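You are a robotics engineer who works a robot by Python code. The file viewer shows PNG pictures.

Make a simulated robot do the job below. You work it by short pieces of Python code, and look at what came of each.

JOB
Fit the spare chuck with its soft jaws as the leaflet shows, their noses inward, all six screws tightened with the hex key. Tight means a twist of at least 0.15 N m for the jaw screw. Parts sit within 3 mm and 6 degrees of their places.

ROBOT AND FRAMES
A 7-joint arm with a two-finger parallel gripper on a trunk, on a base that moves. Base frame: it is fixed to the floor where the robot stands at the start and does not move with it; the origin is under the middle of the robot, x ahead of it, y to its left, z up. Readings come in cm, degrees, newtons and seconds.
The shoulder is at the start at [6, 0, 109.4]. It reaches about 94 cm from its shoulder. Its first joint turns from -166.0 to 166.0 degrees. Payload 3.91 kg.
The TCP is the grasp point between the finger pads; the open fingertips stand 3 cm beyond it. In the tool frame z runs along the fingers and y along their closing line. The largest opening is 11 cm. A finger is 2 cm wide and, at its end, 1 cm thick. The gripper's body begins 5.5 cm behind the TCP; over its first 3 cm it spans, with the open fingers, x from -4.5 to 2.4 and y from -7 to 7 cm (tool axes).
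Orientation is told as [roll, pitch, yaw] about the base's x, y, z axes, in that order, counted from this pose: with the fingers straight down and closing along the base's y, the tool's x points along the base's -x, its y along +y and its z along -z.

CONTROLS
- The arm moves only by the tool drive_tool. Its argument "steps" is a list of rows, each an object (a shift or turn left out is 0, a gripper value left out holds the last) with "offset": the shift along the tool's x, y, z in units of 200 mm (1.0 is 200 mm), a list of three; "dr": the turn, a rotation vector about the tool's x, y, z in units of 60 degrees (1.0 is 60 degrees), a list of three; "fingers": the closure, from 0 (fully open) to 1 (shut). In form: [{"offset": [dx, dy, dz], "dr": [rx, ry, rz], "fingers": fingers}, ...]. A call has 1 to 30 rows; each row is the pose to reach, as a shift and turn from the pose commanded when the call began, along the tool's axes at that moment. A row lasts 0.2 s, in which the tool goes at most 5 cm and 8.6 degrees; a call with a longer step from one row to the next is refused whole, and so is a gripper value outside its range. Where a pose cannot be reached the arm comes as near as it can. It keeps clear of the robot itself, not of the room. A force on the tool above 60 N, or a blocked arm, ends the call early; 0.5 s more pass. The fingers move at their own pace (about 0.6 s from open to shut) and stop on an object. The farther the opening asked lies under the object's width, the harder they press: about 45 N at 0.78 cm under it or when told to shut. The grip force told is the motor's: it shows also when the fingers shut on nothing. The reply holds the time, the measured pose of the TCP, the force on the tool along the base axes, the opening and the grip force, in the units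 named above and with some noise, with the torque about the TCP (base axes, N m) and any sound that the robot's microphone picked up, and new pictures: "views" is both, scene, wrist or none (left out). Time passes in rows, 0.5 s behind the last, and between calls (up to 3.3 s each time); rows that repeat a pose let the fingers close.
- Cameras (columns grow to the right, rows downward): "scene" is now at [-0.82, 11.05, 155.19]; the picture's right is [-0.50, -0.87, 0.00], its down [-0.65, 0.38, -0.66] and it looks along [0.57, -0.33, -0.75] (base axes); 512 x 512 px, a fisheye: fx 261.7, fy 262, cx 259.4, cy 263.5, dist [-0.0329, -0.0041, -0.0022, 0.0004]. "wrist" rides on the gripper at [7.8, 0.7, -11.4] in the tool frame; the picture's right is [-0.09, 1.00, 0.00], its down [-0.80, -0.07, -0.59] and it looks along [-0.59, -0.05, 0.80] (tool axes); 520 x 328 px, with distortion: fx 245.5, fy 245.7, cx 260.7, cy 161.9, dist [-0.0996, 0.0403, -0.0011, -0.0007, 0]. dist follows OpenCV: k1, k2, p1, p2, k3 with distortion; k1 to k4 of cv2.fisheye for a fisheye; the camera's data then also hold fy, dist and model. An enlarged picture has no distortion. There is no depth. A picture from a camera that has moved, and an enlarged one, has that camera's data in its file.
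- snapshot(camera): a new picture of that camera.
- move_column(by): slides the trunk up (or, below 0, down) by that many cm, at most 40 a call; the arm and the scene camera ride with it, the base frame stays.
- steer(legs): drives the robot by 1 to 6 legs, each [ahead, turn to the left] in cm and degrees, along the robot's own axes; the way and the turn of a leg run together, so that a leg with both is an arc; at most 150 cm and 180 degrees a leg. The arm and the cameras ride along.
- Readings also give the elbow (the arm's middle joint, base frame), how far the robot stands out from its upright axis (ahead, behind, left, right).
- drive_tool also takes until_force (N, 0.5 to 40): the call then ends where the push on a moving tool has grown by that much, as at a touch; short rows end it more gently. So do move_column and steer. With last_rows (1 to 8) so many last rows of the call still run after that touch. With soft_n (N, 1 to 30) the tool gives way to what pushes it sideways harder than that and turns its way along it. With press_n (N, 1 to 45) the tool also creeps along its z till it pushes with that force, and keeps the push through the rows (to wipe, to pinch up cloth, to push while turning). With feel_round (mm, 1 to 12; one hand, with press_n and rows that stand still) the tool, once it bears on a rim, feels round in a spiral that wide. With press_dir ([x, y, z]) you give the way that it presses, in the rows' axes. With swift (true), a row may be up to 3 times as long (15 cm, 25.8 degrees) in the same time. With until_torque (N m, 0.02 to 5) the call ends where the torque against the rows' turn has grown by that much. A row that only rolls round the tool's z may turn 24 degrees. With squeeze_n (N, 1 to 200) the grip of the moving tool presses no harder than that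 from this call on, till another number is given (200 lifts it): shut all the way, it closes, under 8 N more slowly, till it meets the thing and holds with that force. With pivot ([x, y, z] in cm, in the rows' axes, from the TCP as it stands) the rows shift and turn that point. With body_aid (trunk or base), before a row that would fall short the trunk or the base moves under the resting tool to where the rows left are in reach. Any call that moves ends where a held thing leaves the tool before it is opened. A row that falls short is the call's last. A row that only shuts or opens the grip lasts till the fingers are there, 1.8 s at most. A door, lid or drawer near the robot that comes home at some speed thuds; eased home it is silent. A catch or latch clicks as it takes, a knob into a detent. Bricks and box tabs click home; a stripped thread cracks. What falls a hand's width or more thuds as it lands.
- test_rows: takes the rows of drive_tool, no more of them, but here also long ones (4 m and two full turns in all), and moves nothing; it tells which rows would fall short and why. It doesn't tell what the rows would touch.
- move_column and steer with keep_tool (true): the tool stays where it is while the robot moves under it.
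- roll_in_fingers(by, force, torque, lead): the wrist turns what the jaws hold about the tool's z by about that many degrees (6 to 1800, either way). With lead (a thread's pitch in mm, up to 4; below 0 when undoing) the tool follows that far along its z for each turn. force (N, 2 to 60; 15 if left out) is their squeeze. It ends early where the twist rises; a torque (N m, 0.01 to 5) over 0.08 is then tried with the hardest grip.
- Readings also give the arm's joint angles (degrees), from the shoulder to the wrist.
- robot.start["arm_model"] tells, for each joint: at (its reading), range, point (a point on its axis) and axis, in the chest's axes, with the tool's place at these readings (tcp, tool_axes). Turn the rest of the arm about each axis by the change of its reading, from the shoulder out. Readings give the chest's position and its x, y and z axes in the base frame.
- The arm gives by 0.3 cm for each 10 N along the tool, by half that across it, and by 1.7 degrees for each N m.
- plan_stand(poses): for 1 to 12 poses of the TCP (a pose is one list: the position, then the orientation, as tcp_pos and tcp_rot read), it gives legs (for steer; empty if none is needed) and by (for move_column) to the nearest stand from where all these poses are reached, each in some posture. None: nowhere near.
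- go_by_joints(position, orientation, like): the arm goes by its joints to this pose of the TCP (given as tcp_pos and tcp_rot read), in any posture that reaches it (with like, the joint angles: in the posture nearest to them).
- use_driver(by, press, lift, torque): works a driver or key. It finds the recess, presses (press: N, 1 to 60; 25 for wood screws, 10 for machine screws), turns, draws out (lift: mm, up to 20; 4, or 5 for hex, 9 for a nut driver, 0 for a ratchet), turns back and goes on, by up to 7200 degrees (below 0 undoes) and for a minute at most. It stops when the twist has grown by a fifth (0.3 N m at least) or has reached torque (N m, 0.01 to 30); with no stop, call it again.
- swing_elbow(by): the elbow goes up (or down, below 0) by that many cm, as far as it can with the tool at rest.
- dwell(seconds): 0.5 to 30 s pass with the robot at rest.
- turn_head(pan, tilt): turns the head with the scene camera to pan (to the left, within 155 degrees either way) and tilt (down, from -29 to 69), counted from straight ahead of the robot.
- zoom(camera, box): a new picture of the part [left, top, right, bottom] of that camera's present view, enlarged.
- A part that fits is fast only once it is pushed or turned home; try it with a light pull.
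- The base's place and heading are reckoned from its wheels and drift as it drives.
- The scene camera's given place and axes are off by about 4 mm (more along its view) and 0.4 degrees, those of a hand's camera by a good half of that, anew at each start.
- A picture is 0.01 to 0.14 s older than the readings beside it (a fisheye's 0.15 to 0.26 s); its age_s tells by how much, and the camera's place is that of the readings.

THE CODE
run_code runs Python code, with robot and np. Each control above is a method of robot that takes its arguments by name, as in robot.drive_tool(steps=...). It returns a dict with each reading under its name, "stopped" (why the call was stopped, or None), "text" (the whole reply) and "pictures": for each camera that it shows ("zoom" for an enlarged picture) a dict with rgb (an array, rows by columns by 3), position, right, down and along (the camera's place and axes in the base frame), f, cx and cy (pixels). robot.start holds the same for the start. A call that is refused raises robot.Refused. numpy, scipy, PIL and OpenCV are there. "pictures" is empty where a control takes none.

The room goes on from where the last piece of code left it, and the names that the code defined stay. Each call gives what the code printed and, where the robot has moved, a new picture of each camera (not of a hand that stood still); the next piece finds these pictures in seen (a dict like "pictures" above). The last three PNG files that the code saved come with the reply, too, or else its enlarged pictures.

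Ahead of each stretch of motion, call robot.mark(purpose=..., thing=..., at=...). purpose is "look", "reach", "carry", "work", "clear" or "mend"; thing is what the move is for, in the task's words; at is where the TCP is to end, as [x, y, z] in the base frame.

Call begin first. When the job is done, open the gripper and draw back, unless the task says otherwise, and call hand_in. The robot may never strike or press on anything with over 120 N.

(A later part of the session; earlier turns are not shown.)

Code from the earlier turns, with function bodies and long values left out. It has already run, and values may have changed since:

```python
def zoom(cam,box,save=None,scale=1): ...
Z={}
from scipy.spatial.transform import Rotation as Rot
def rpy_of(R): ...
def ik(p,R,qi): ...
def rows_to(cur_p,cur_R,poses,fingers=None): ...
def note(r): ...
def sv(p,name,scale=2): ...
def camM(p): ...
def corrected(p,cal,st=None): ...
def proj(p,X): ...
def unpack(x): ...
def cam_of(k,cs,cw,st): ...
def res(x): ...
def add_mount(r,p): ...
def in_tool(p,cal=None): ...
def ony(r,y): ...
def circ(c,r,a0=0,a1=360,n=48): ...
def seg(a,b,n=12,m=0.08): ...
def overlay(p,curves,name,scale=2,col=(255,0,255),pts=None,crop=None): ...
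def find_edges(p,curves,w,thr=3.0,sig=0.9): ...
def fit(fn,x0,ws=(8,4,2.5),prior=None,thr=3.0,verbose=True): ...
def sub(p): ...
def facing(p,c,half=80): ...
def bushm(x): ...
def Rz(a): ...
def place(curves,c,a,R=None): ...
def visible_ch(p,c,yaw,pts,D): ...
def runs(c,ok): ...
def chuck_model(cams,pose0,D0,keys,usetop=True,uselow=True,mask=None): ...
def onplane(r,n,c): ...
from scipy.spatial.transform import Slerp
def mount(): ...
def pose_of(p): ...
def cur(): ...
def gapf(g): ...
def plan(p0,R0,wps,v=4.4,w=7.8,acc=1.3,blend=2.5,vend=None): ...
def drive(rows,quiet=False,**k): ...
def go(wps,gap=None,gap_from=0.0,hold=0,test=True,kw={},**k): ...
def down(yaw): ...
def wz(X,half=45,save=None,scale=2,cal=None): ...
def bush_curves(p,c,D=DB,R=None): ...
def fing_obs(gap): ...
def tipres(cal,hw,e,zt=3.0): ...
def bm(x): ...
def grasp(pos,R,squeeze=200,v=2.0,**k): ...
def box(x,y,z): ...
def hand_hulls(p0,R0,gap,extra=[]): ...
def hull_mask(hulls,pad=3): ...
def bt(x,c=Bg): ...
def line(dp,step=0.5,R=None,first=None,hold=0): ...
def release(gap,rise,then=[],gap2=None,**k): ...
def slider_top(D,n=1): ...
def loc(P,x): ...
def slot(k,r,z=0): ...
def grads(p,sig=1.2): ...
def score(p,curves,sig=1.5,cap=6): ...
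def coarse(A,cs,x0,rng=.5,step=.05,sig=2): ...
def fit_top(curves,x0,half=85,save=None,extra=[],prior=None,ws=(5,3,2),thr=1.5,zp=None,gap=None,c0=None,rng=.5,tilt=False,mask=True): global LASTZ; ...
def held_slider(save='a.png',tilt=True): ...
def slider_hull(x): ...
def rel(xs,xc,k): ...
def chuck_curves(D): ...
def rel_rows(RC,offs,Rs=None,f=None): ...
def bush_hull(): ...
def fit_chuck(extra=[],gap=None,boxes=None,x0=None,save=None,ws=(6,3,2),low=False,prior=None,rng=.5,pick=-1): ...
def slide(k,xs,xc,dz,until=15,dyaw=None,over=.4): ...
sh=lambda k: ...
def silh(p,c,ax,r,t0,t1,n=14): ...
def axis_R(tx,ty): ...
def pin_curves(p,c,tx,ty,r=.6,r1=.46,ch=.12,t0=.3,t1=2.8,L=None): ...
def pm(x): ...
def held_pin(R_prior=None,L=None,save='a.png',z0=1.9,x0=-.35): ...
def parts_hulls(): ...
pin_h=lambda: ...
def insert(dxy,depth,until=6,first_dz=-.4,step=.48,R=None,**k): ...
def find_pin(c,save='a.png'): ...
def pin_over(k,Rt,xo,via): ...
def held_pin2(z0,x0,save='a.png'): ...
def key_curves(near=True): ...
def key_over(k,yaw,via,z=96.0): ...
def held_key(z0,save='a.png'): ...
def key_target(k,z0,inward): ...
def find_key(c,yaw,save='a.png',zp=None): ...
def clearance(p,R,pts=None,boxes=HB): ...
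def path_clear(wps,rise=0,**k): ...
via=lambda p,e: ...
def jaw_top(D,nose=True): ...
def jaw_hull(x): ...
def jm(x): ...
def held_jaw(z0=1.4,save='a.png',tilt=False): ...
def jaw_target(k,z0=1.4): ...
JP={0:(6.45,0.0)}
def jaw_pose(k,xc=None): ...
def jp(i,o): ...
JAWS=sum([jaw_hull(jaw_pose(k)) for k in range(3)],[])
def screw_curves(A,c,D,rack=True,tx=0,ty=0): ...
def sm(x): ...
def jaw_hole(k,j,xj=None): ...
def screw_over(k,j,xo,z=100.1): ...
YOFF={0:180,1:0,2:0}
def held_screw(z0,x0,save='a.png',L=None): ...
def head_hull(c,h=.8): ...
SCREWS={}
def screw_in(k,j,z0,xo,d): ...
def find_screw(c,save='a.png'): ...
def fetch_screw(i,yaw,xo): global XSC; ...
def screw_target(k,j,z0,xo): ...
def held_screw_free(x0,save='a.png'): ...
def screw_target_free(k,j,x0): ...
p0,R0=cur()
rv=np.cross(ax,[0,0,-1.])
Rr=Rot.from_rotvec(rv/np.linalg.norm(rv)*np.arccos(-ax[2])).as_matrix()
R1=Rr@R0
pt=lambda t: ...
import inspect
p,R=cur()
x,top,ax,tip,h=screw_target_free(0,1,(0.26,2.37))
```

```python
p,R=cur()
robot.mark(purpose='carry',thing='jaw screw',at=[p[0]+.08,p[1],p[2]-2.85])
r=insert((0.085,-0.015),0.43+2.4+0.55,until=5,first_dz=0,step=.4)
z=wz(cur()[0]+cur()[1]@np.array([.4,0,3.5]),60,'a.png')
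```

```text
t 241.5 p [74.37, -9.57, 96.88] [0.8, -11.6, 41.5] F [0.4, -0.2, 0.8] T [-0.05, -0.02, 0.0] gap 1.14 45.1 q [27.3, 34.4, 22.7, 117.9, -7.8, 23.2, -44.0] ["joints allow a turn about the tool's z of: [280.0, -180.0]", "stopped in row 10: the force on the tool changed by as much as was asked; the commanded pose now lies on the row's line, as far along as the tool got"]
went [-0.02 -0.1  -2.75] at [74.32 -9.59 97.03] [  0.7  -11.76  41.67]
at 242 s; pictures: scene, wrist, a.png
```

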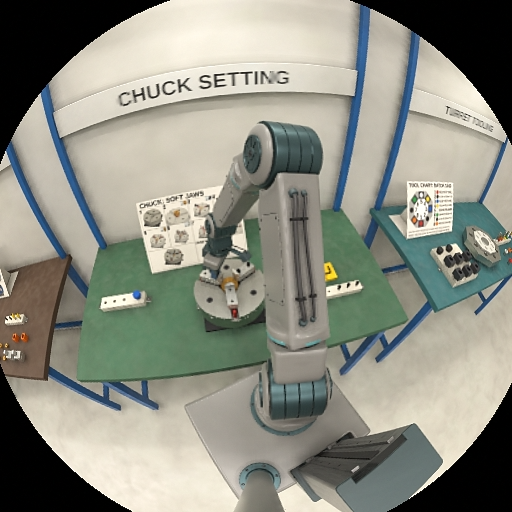

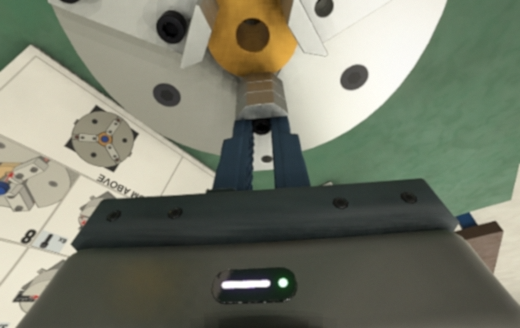

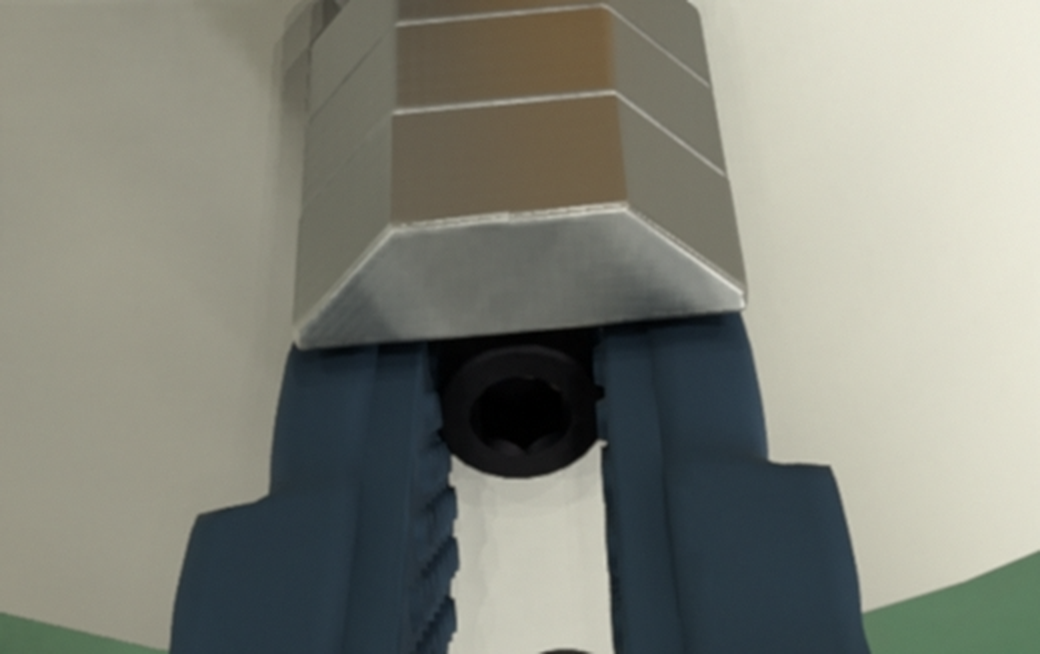

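```python
SCREWS[(0,1)]=1.4
def screw_over(k,j,xo,z=99.85):
    p,R=cur();jp_=jaw_pose(k);Rt=down(jp_[3]+YOFF[k])
    e=jaw_hole(k,j)-Rt@np.array([xo,0,0]);e[2]=z
    out=slot(k,9,0)-slot(k,8,0);out[2]=0;out/=np.linalg.norm(out)
    if j>0: e=e+out*0.1
    u=(p-e)*[1,1,0];L=np.linalg.norm(u);u/=L
    Rm=Slerp([0,1],Rot.from_matrix([R,Rt]))([.5]).as_matrix()[0]
    w=[(p+[0,0,5],R),(np.r_[(p-u*L*.35)[:2],103.5],Rm),(e+out*(.3 if j>0 else 0)+[0,0,4.2],Rt),(e,Rt)]
    robot.mark(purpose='carry',thing='jaw screw',at=[e[0],e[1],97.0])
    r=go(w,blend=2.0,hold=1);p,R=cur();print(p,rpy_of(R));return r
l=fetch_screw(3,42,0)
print(l)
```

```text
t 245.6 p [54.02, -48.62, 88.7] [0.0, -0.1, 42.3] F [0.3, -0.3, 0.6] T [-0.01, 0.02, -0.03] gap 2.56 0.0 q [68.0, 48.4, 12.7, 104.1, -19.3, 29.8, -85.2] ["joints allow a turn about the tool's z of: [320.0, -120.0]"]
fit [54.072, -48.721, 83.944] sd [0.009, 0.008, 0.026] n 96 98 med 0.15
t 247.1 p [53.87, -48.83, 86.25] [0.1, 0.0, 41.8] F [-0.5, 1.0, -0.4] T [-0.03, 0.02, 0.0] gap 1.17 45.2 q [67.3, 51.4, 11.5, 103.3, -19.8, 27.4, -84.3] ['mean force: [0.25, 0.02, 0.16]', "joints allow a turn about the tool's z of: [320.0, -120.0]"]
screw in tool [-0.08  0.11  2.38]
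[-0.08  0.11  2.38]
at 247 s; pictures: scene, wrist, a.png
```

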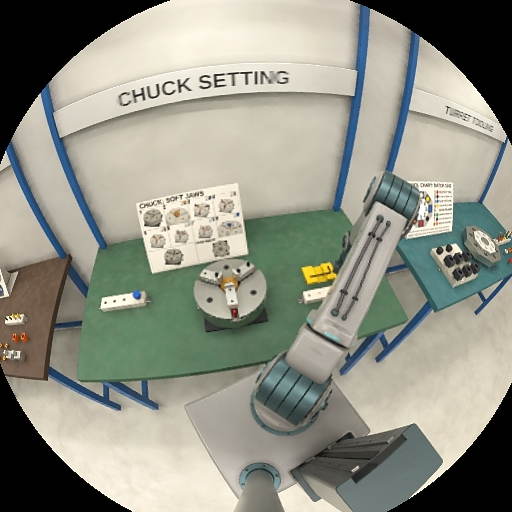

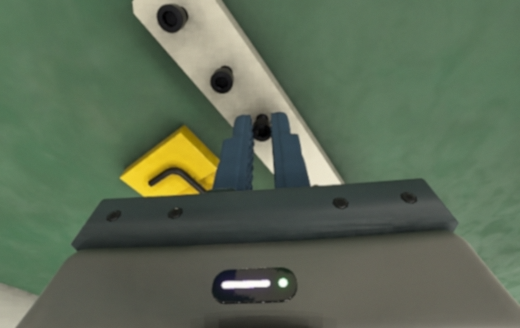

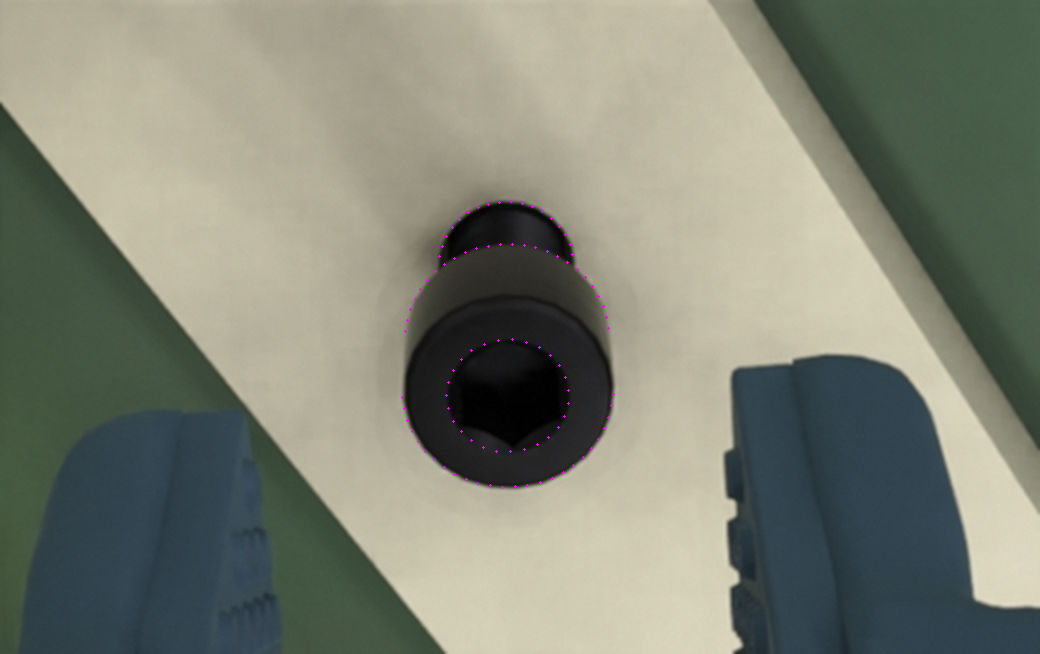

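```python
Z['w4_key2']=wz([64,-51,81.5],60)
screw_over(0,-1,l[0])
d,x=screw_target(0,-1,l[2],l[0])
```

```text
t 251.3 p [77.62, -6.38, 99.64] [0.0, 0.1, 41.7] F [0.3, -1.2, 0.5] T [0.03, 0.0, 0.0] gap 1.17 45.6 q [15.7, 36.0, 19.8, 105.9, -17.6, 41.2, -28.0] ["joints allow a turn about the tool's z of: [260.0, -180.0]"]
[77.61 -6.37 99.69] [-0.07 -0.07 41.69]
fit [-0.139, -0.02, 0.077, 0.329] sd [0.003, 0.003, 0.067, 0.078] n 102 109 med 0.41
fit [71.332, -12.385, 89.476, -18.168] sd [0.004, 0.004, 0.008, 0.032] n 277 277 med 0.1
fit [76.022, -8.01, 222.374] sd [0.007, 0.007, 0.135] n 74 77 med 0.45
jaw [6.41 0.13 3.83] 0.5421838873812987
move [-0.08 -0.22 -0.28] in tool [ 0.2  -0.11  0.28]
at 251 s; pictures: scene, wrist, a.png, b.png
```

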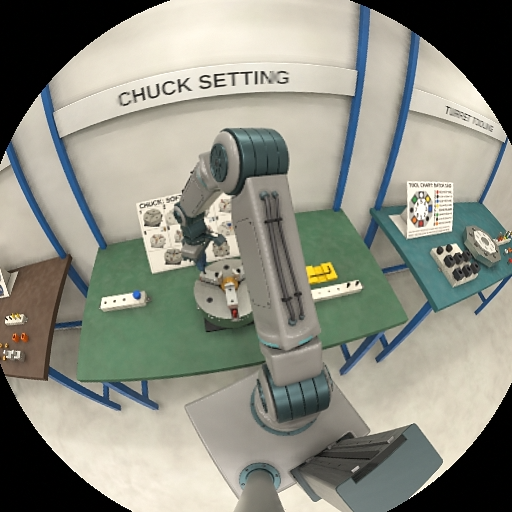

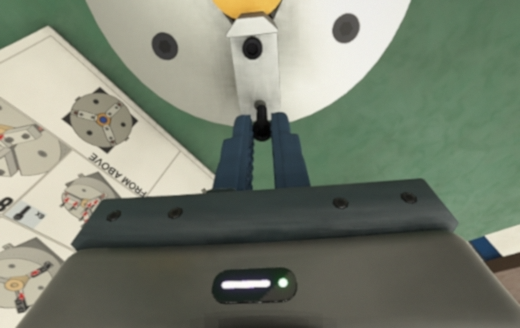

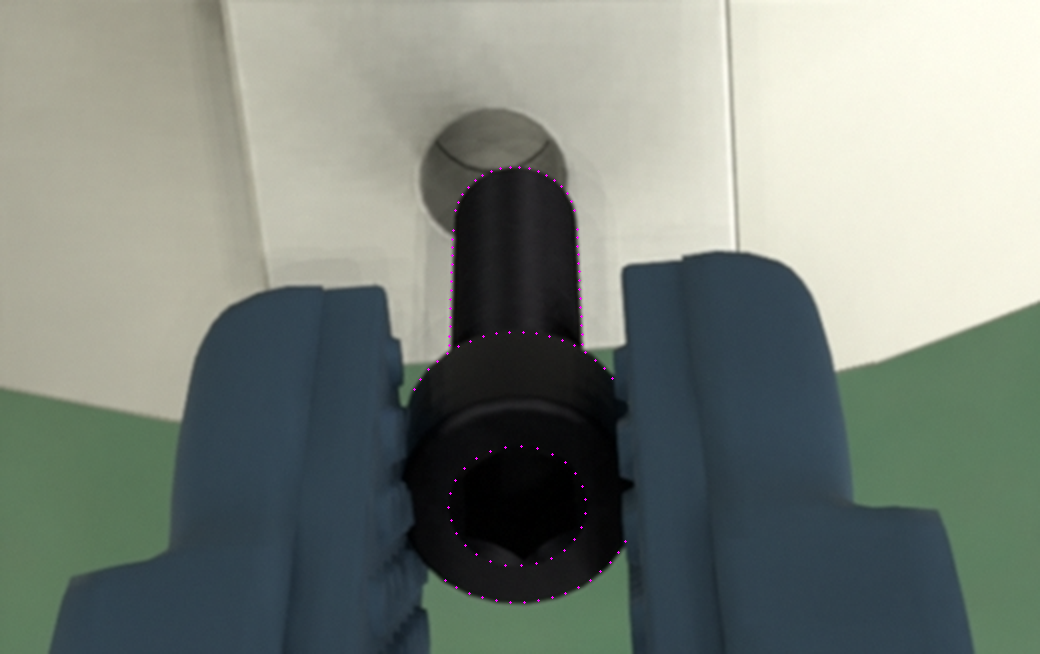

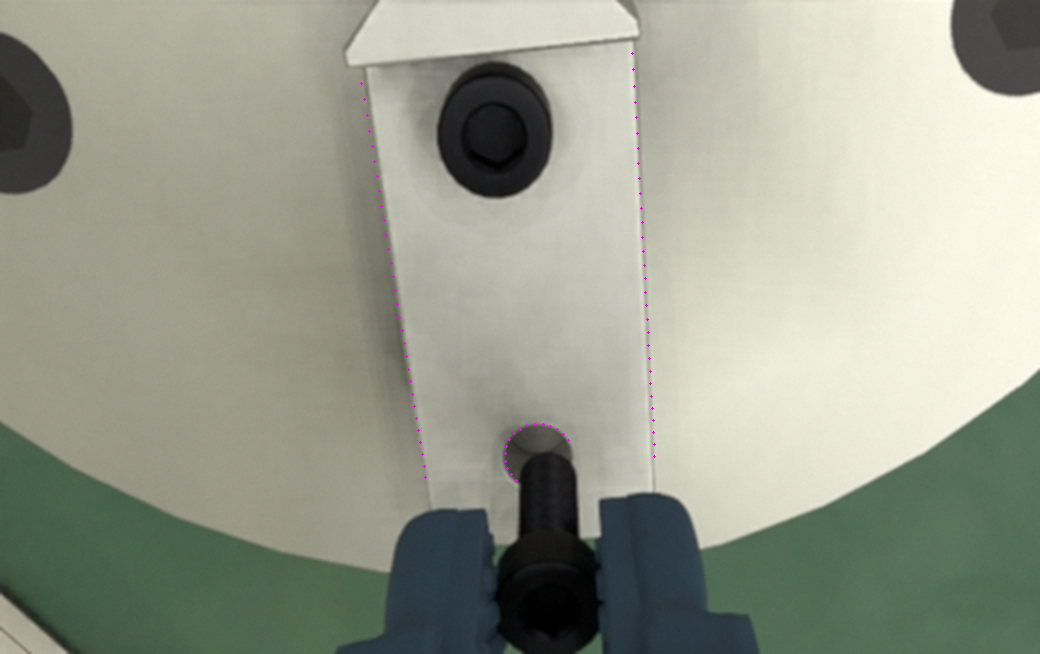

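```python
hgt=screw_in(0,-1,l[2],l[0],d);print(hgt)
```

```text
t 251.7 p [77.53, -6.58, 99.51] [0.1, 0.1, 41.7] F [-0.3, 0.4, 0.1] T [-0.01, -0.02, 0.01] gap 1.17 45.2 q [16.1, 35.9, 19.9, 105.8, -17.5, 41.4, -28.3] ["joints allow a turn about the tool's z of: [260.0, -180.0]"]
fit [-0.137, -0.02, 0.077, 0.293] sd [0.003, 0.003, 0.066, 0.075] n 106 110 med 0.41
fit [71.283, -12.407, 89.349, -18.147] sd [0.004, 0.004, 0.008, 0.032] n 276 276 med 0.11
fit [75.971, -8.034, 222.437] sd [0.007, 0.007, 0.149] n 68 71 med 0.53
jaw [6.41 0.13 3.83] 0.5841845710365874
move [-0.07  0.05 -0.36] in tool [0.02 0.09 0.36]
t 254.3 p [77.56, -6.59, 96.8] [0.1, 0.1, 41.7] F [0.4, -0.6, 0.5] T [0.04, -0.01, -0.02] gap 1.17 44.5 q [15.0, 38.8, 18.5, 106.2, -18.8, 38.0, -27.3] ["joints allow a turn about the tool's z of: [260.0, -180.0]", "stopped in row 10: the force on the tool changed by as much as was asked; the commanded pose now lies on the row's line, as far along as the tool got"]
went [ 0.19  0.09 -2.75] at [77.75 -6.57 96.89] [-0.09 -0.07 41.63]
fit [-0.142, -0.021, -0.028, -4.416] sd [0.004, 0.003, 0.096, 0.142] n 80 109 med 0.56
fit [71.457, -12.328, 89.45, -18.158] sd [0.004, 0.004, 0.006, 0.029] n 262 263 med 0.11
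head top above jaw 1.26 off axis [0.02 0.01]
1.2593347270663147
at 254 s; pictures: scene, wrist, b.png, a.png
```

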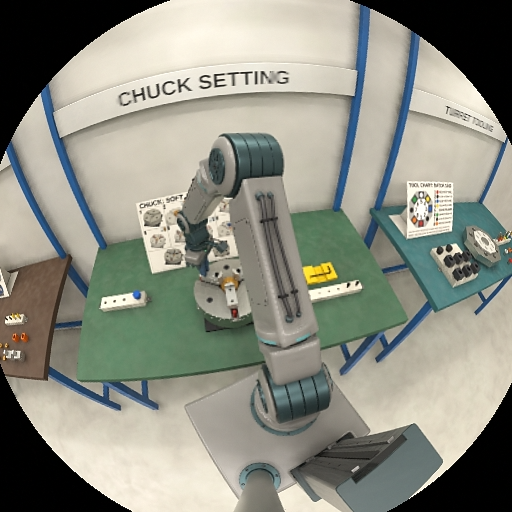

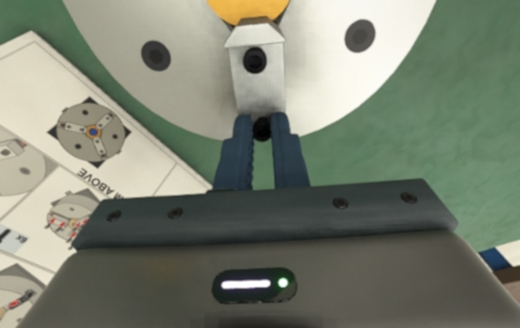

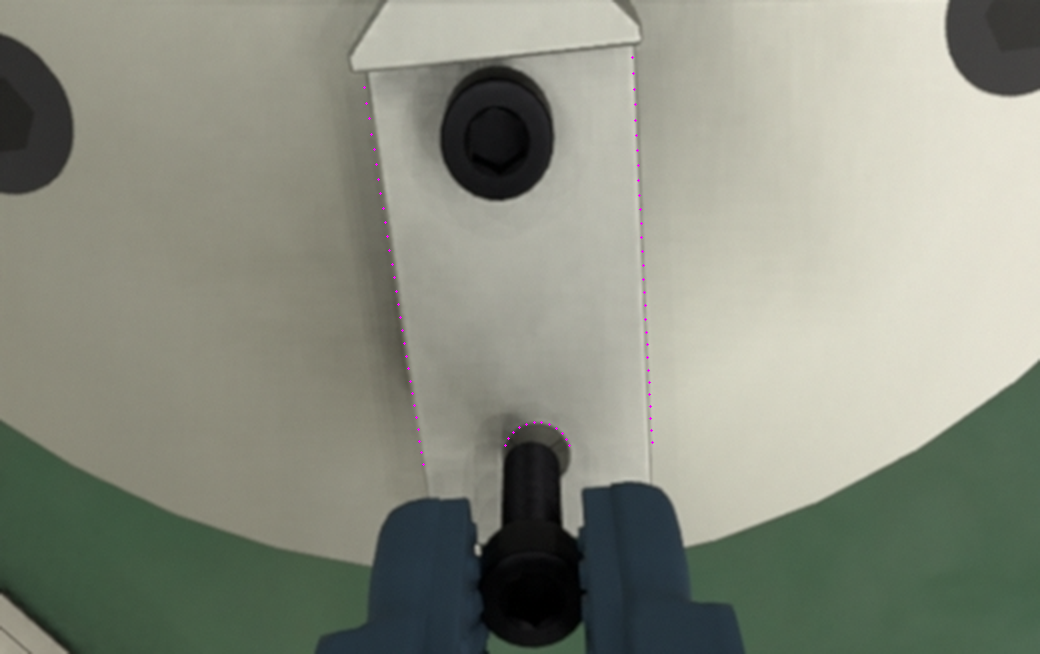

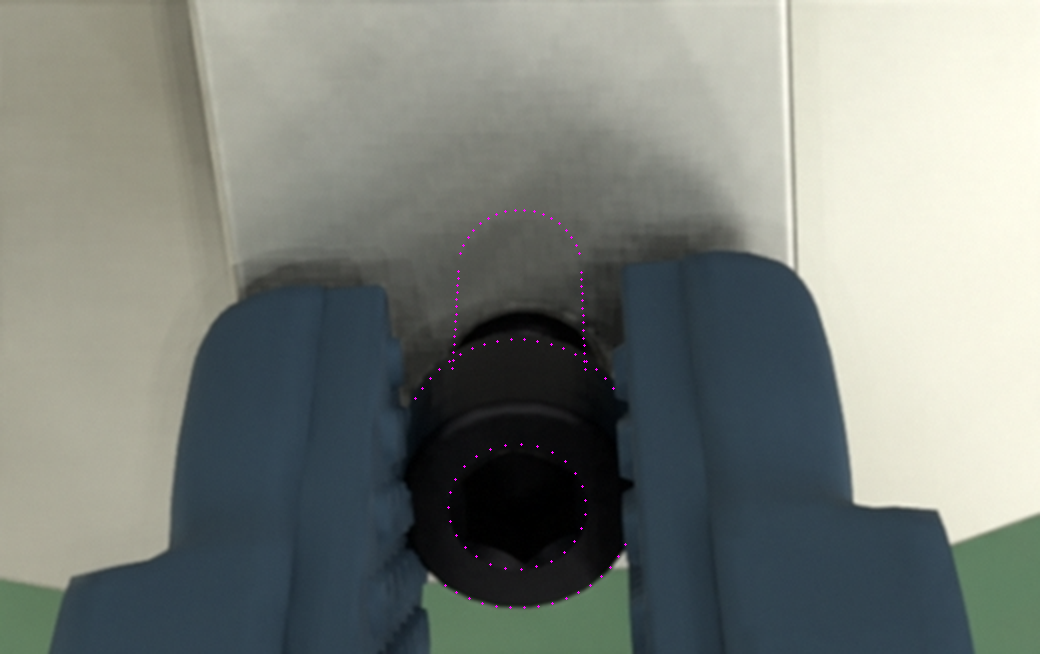

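```python
SCREWS[(0,-1)]=1.35
l=fetch_screw(4,-18,-.45)
print(l)
Z['w4_key3']=wz([64,-50,81.5],70,'b.png')
```

```text
t 258.7 p [52.04, -52.46, 88.97] [-0.3, 0.3, -17.6] F [-0.5, -0.4, -0.5] T [-0.02, 0.0, -0.01] gap 2.55 0.2 q [63.7, 49.3, 2.1, 99.3, -3.9, 31.5, -41.7] ["joints allow a turn about the tool's z of: [260.0, -170.0]"]
fit [52.889, -52.702, 83.978] sd [0.013, 0.005, 0.027] n 95 98 med 0.18
t 260.3 p [52.3, -52.41, 86.32] [0.2, 0.1, -18.3] F [0.2, 0.5, 0.6] T [0.02, 0.0, 0.01] gap 1.13 44.9 q [63.6, 52.8, 2.2, 97.7, -3.5, 29.9, -41.3] ['mean force: [0.26, 0.22, 0.12]', "joints allow a turn about the tool's z of: [260.0, -170.0]"]
screw in tool [-0.38  0.03  2.46]
[-0.38  0.03  2.46]
at 260 s; pictures: scene, wrist, a.png, b.png
```

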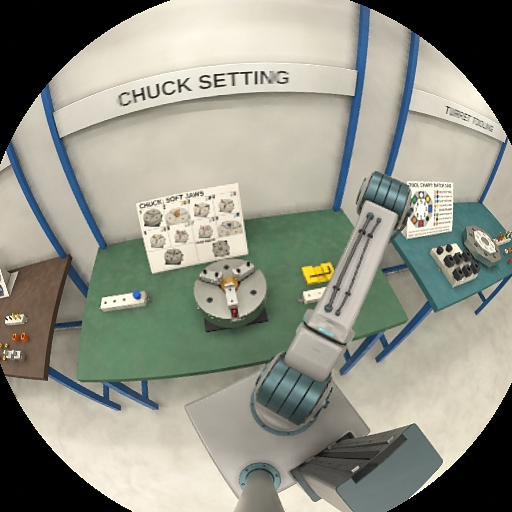

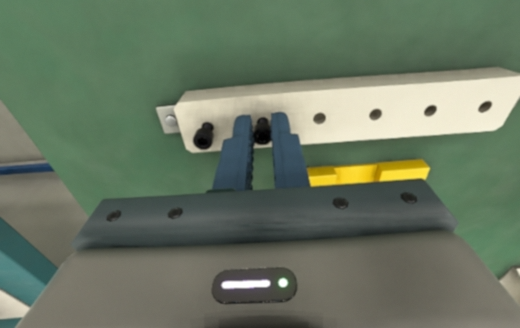

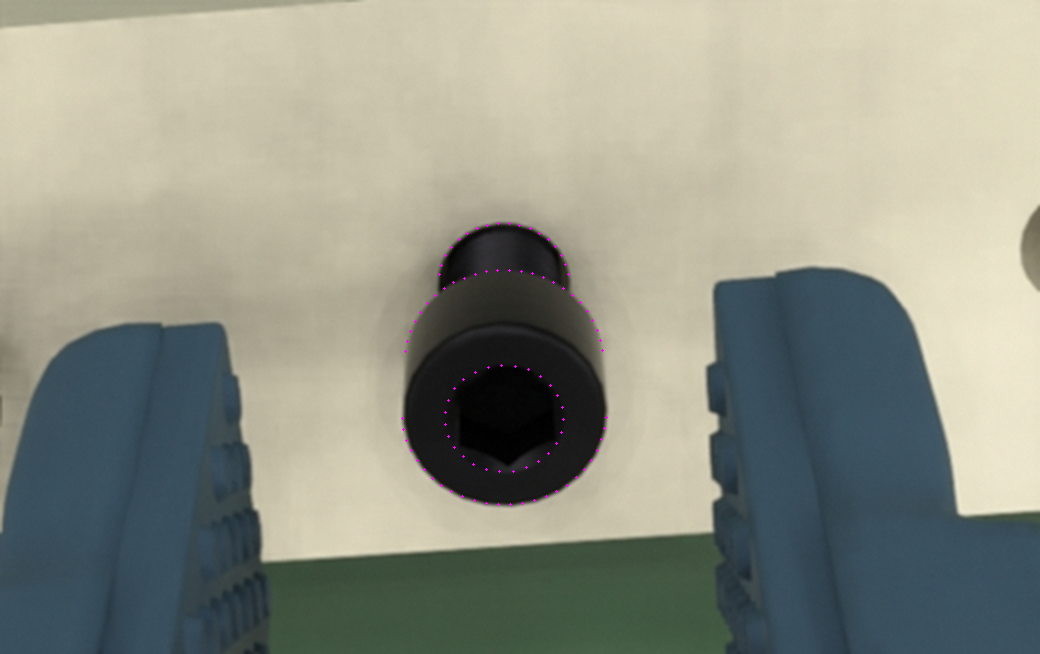

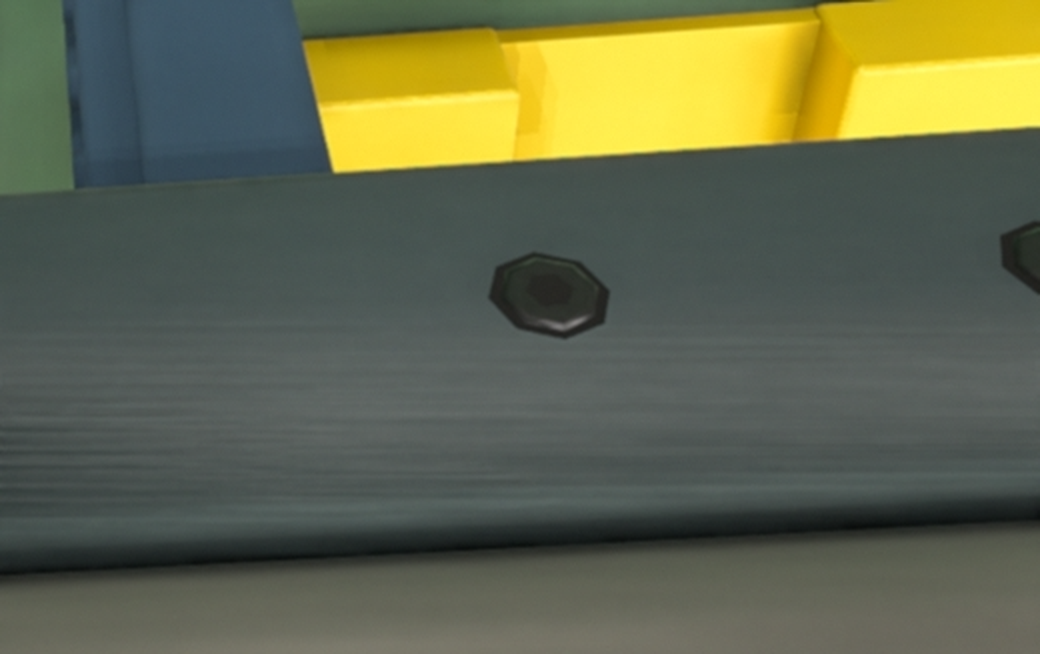

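```python
screw_over(1,1,l[0],z=100.05)
d,x=screw_target(1,1,l[2],l[0])
```

```text
t 264.0 p [66.84, -10.58, 100.03] [-0.1, -0.2, -18.3] F [0.2, -1.0, 0.2] T [0.02, -0.02, 0.0] gap 1.13 45.1 q [15.2, 23.3, 9.4, 126.6, -7.4, 30.3, 17.8] ["joints allow a turn about the tool's z of: [220.0, -240.0]"]
[ 66.85 -10.64 100.15] [ -0.11  -0.34 -18.22]
fit [-0.472, -0.029, -0.758, 0.084] sd [0.003, 0.002, 0.063, 0.073] n 106 110 med 0.27
fit [71.394, -12.45, 89.47, -18.156] sd [0.004, 0.003, 0.007, 0.029] n 408 408 med 0.15
fit [65.355, -10.319, 341.62] sd [0.003, 0.006, 0.13] n 122 122 med 0.76
jaw [ 6.4  -0.14  3.83] -0.22428181968933814
move [ 0.11 -0.22 -0.68] in tool [-0.17 -0.18  0.68]
at 264 s; pictures: scene, wrist, a.png, b.png
```

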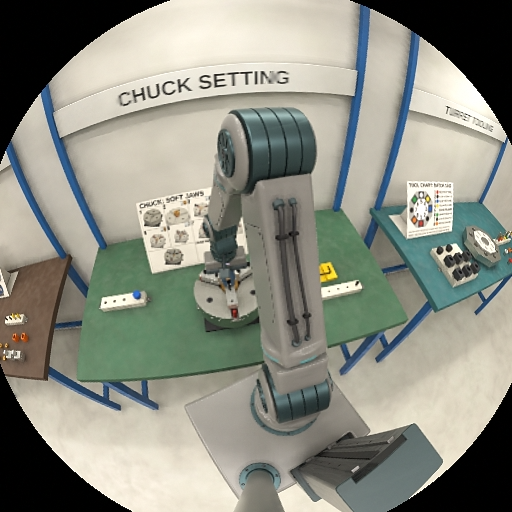

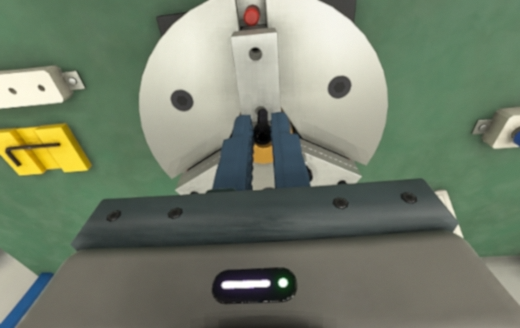

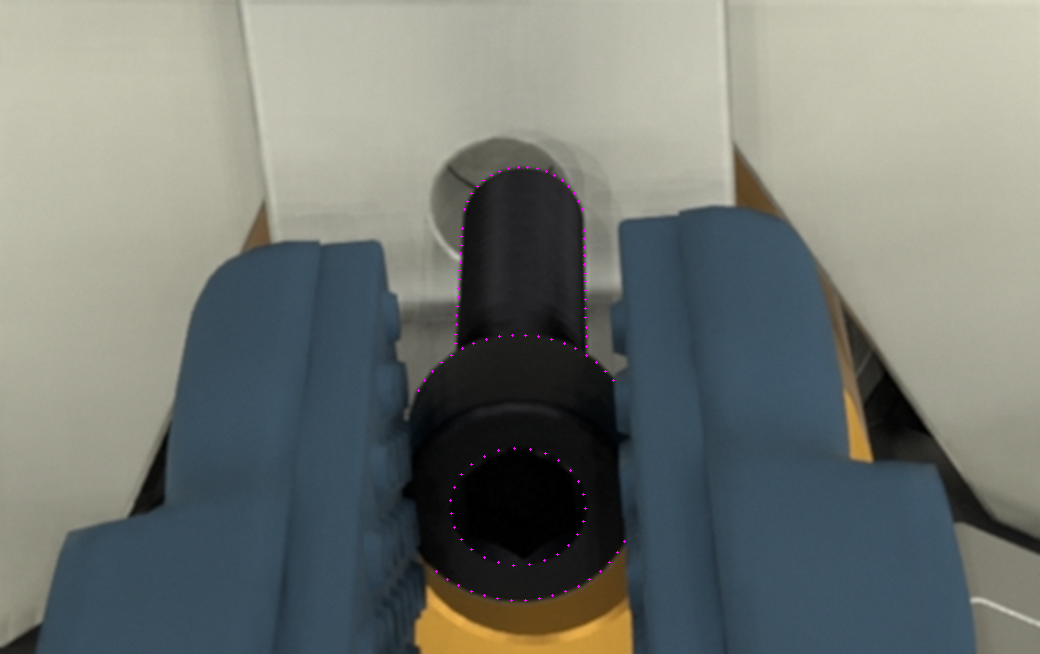

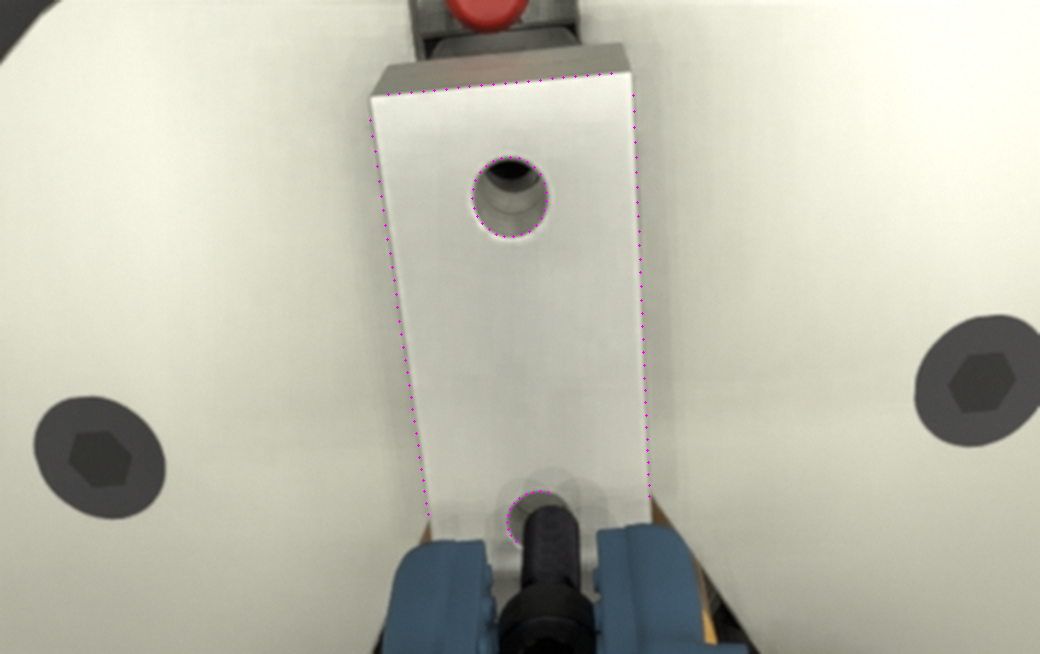

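```python
Z['w4_key4']=wz([64,-48,81.5],45)
d[:2]*=.85
hgt=screw_in(1,1,l[2],l[0],d);print(hgt)
```

```text
t 264.7 p [66.85, -10.86, 99.84] [-0.1, -0.2, -18.3] F [0.3, 1.4, -0.2] T [0.01, 0.03, 0.02] gap 1.13 45.5 q [15.4, 23.7, 9.2, 126.6, -7.5, 30.0, 17.5] ["joints allow a turn about the tool's z of: [220.0, -240.0]"]
fit [-0.472, -0.029, -0.759, 0.079] sd [0.003, 0.003, 0.061, 0.07] n 106 110 med 0.21
fit [71.337, -12.408, 89.41, -18.248] sd [0.004, 0.003, 0.007, 0.028] n 413 413 med 0.15
fit [65.31, -10.266, 341.764] sd [0.004, 0.007, 0.18] n 118 118 med 0.6
jaw [ 6.39 -0.15  3.83] 0.011237624821035297
move [ 0.08  0.03 -0.43] in tool [-0.07  0.06  0.43]
t 267.2 p [66.83, -10.83, 96.91] [-0.1, -0.2, -18.3] F [0.9, 1.3, 1.3] T [0.03, -0.01, 0.02] gap 1.13 44.8 q [14.0, 27.5, 7.9, 127.0, -8.6, 25.7, 18.7] ["joints allow a turn about the tool's z of: [220.0, -240.0]", "stopped in row 10: the force on the tool changed by as much as was asked; the commanded pose now lies on the row's line, as far along as the tool got"]
went [ 0.05  0.18 -2.89] at [ 66.88 -10.67  96.96] [ -0.09  -0.33 -18.18]
fit [-0.434, -0.03, -0.8, -4.631] sd [0.004, 0.004, 0.135, 0.224] n 74 110 med 0.9
fit [71.348, -12.387, 89.331, -18.148] sd [0.003, 0.003, 0.006, 0.028] n 374 374 med 0.17
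head top above jaw 1.37 off axis [-0.14  0.15]
1.3703368015205628
at 267 s; pictures: scene, wrist, b.png, a.png
```

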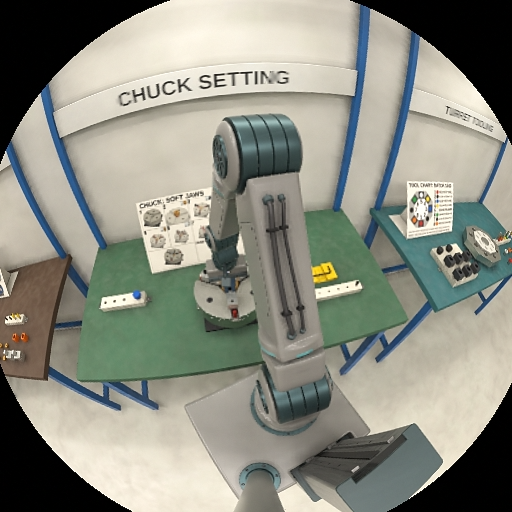

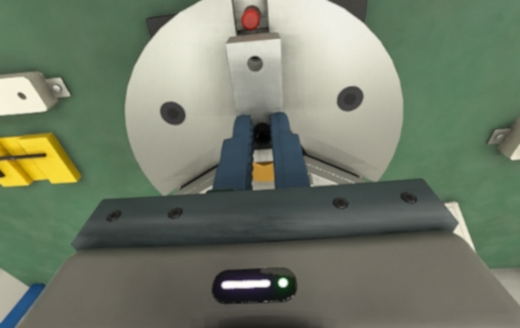

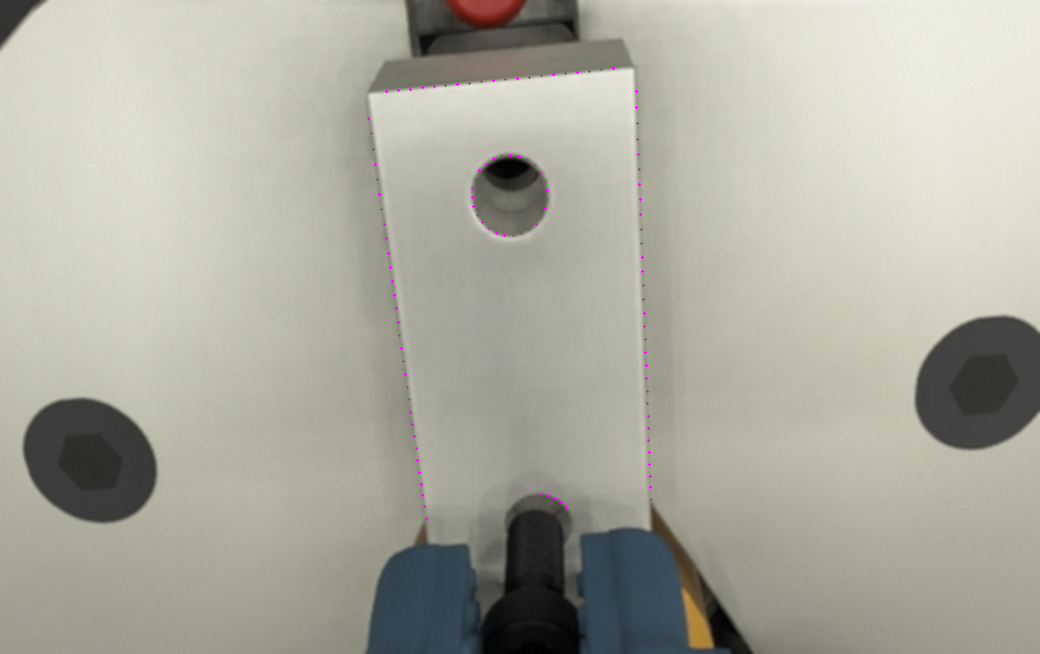

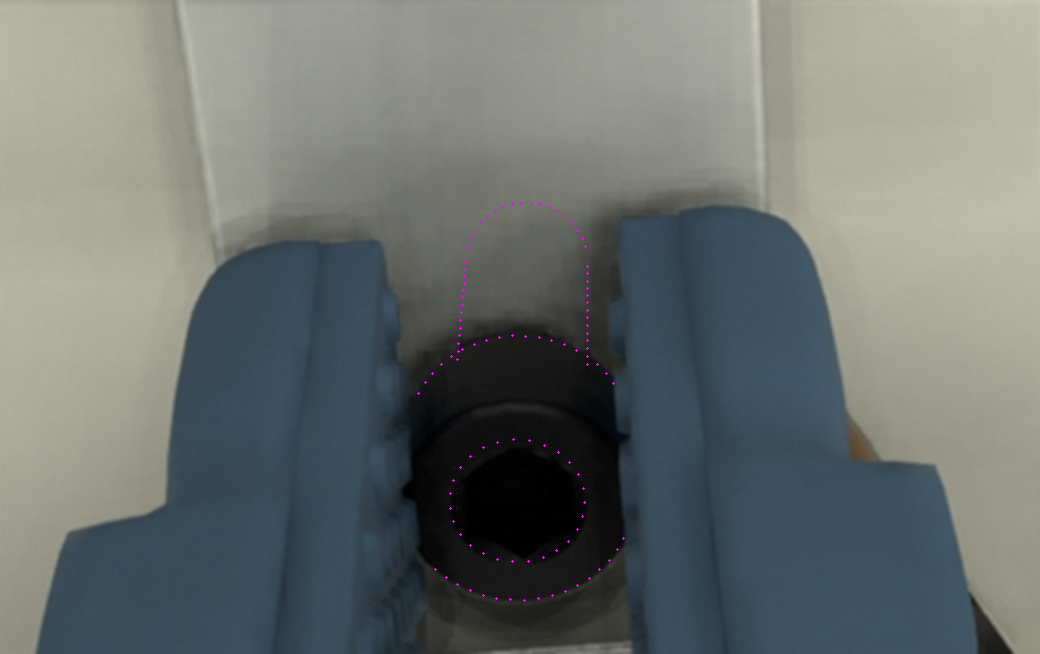

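```python
SCREWS[(1,1)]=1.37
l=fetch_screw(5,-18,0)
print(l)
Z['w4_rack']=sub(zoom('wrist',[240,40,520,217]))
```

```text
t 271.6 p [51.3, -56.49, 88.77] [0.4, 0.1, -18.1] F [0.6, -0.2, 0.6] T [0.02, 0.03, 0.0] gap 2.53 0.0 q [69.0, 52.8, 5.7, 91.3, -7.2, 36.6, -41.8] ["joints allow a turn about the tool's z of: [260.0, -170.0]"]
fit [51.5, -56.516, 83.948] sd [0.012, 0.005, 0.026] n 94 98 med 0.19
t 273.1 p [51.4, -56.54, 86.3] [-0.1, 0.1, -18.1] F [-0.4, -0.6, 0.9] T [-0.04, -0.01, 0.05] gap 1.13 45.1 q [68.0, 55.6, 5.0, 90.7, -7.6, 34.2, -41.0] ['mean force: [0.27, -0.05, 0.07]', "joints allow a turn about the tool's z of: [260.0, -170.0]"]
screw in tool [ 0.05 -0.19  2.36]
[ 0.05 -0.19  2.36]
at 273 s; pictures: scene, wrist, a.png
```

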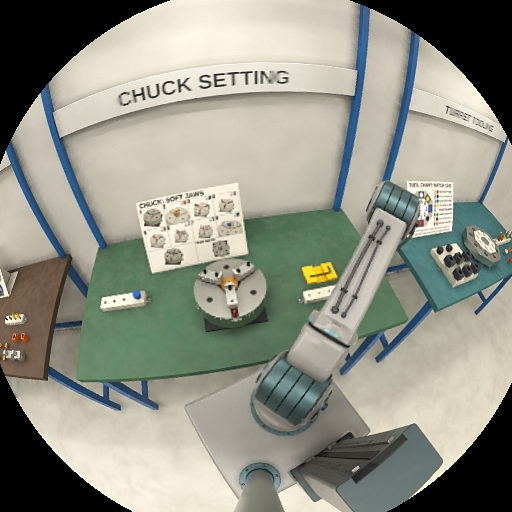

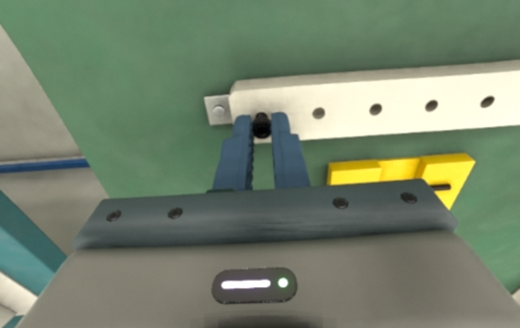

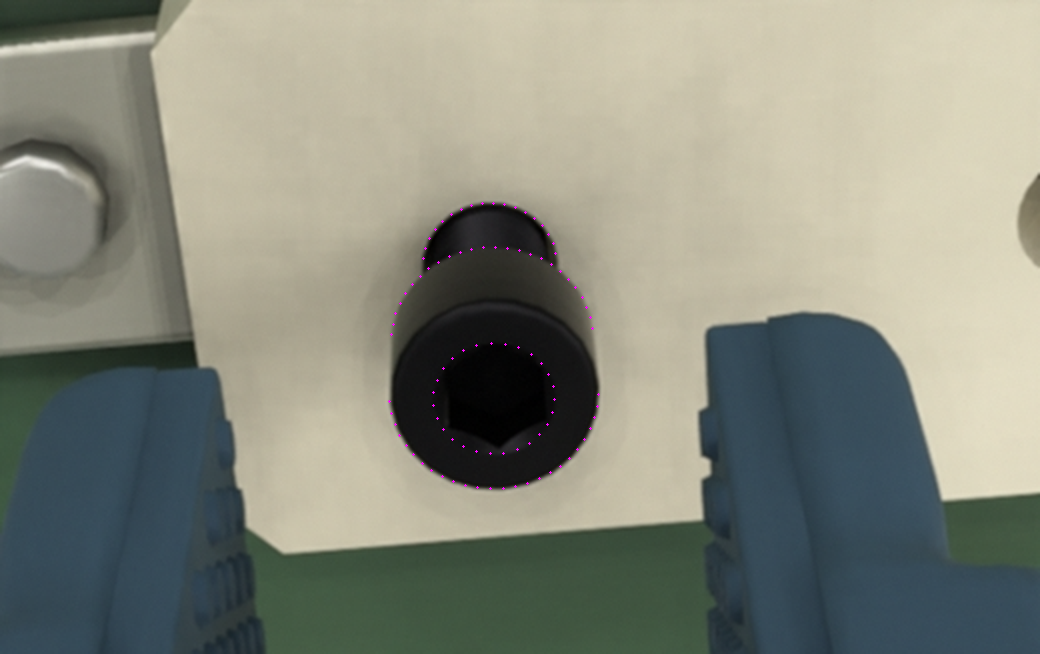

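```python
Z['w4_key5']=sub(zoom('wrist',[320,130,480,231]))
Z['s4_key']=sub(zoom('scene',[280,240,366,326]))
screw_over(1,-1,l[0],z=100.0)
d,x=screw_target(1,-1,l[2],l[0])
```

```text
t 277.1 p [63.09, -9.32, 99.98] [-0.1, 0.2, -18.1] F [-0.3, 0.8, -0.8] T [-0.03, -0.01, 0.01] gap 1.13 44.6 q [19.0, 20.2, 14.9, 133.2, -11.0, 27.9, 22.6] ["joints allow a turn about the tool's z of: [220.0, -250.0]"]
[ 63.17  -9.23 100.05] [ -0.2    0.05 -18.07]
fit [0.051, -0.01, 0.83, -0.187] sd [0.002, 0.002, 0.062, 0.064] n 106 108 med 0.25
fit [71.317, -12.34, 89.347, -18.099] sd [0.004, 0.004, 0.009, 0.037] n 413 413 med 0.19
fit [65.292, -10.213, 341.548] sd [0.006, 0.014, 0.306] n 49 49 med 0.13
jaw [ 6.39 -0.15  3.83] -0.35252842339633617
move [ 0.1  -0.22 -0.79] in tool [-0.17 -0.17  0.79]
at 277 s; pictures: scene, wrist, a.png, b.png
```

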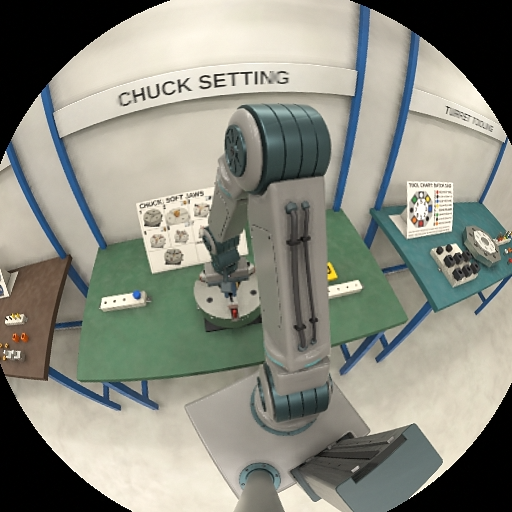

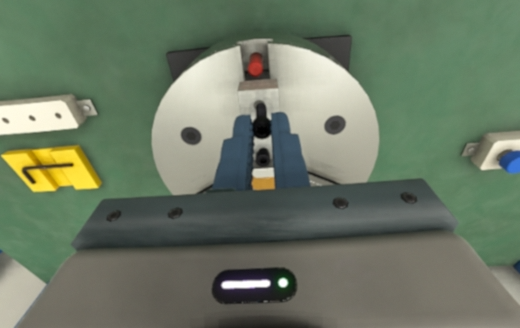

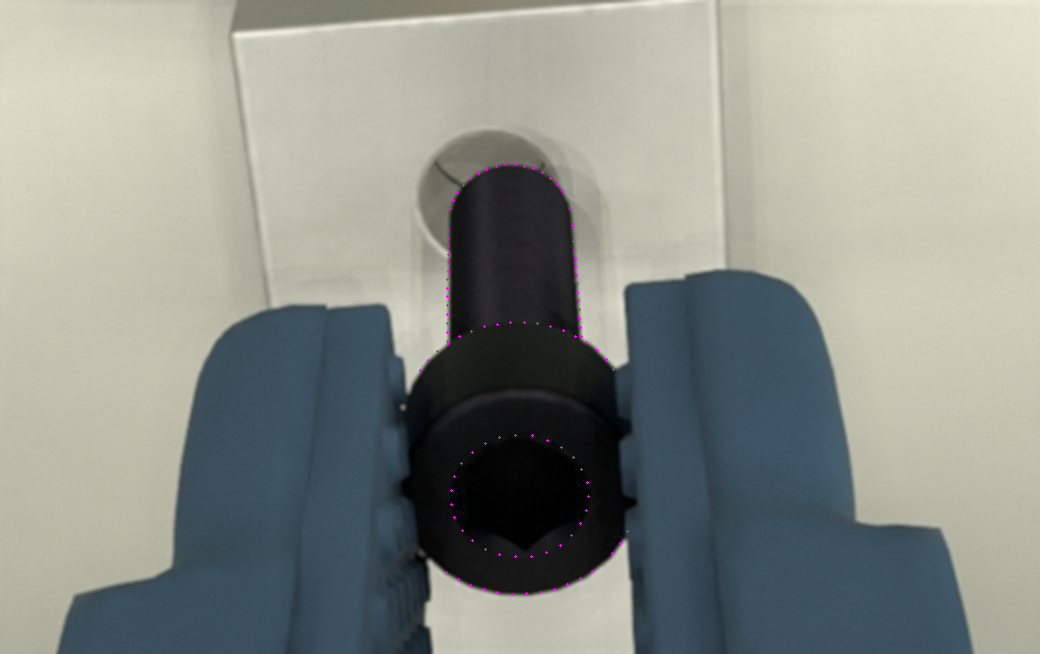

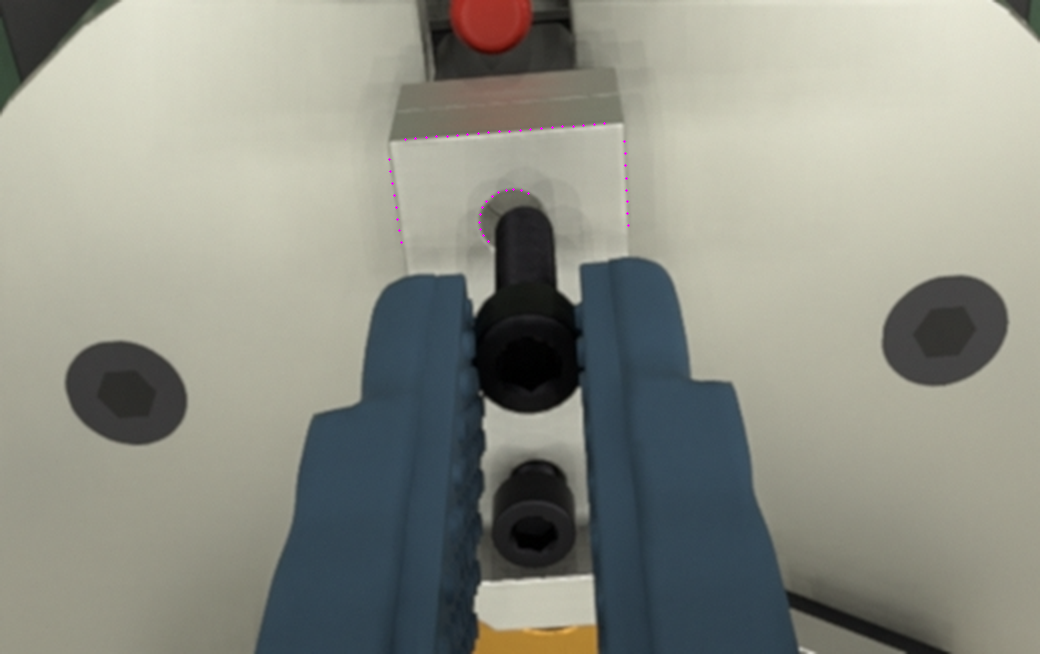

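```python
Z['w4_key6']=wz([64,-48,81.5],60)
d[:2]*=.8
hgt=screw_in(1,-1,l[2],l[0],d);print(hgt)
Z['w4_key7']=wz([64,-48,81.5],60)
```

```text
t 278.0 p [63.25, -9.54, 99.72] [-0.1, 0.1, -18.1] F [-0.8, 0.4, -0.5] T [-0.03, 0.02, -0.01] gap 1.13 44.9 q [19.1, 20.9, 14.6, 133.1, -11.4, 27.2, 22.6] ["joints allow a turn about the tool's z of: [220.0, -250.0]"]
fit [0.051, -0.01, 0.829, -0.178] sd [0.002, 0.002, 0.059, 0.064] n 105 108 med 0.23
fit [71.371, -12.341, 89.305, -18.143] sd [0.004, 0.004, 0.009, 0.035] n 412 412 med 0.18
fit [65.351, -10.205, 341.457] sd [0.007, 0.015, 0.309] n 48 48 med 0.2
jaw [ 6.39 -0.16  3.83] -0.40010434437351705
move [ 0.04  0.08 -0.37] in tool [-0.02  0.09  0.37]
t 280.5 p [63.4, -9.57, 96.92] [-0.2, 0.1, -18.2] F [-1.4, -2.0, 2.2] T [-0.12, -0.03, 0.0] gap 1.13 45.4 q [16.7, 25.0, 12.1, 133.4, -13.6, 22.8, 24.8] ["joints allow a turn about the tool's z of: [220.0, -250.0]", "stopped in row 10: the force on the tool changed by as much as was asked; the commanded pose now lies on the row's line, as far along as the tool got"]
went [ 0.04 -0.05 -2.62] at [63.33 -9.58 96.97] [ -0.31   0.07 -18.21]
fit [0.041, -0.028, -3.471, 0.156] sd [0.003, 0.006, 0.159, 0.12] n 80 110 med 0.63
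fit [71.348, -12.409, 89.436, -18.176] sd [0.003, 0.004, 0.008, 0.035] n 377 377 med 0.2
head top above jaw 1.37 off axis [0.02 0.03]
1.3673709687407412
at 281 s; pictures: scene, wrist, b.png, a.png
```

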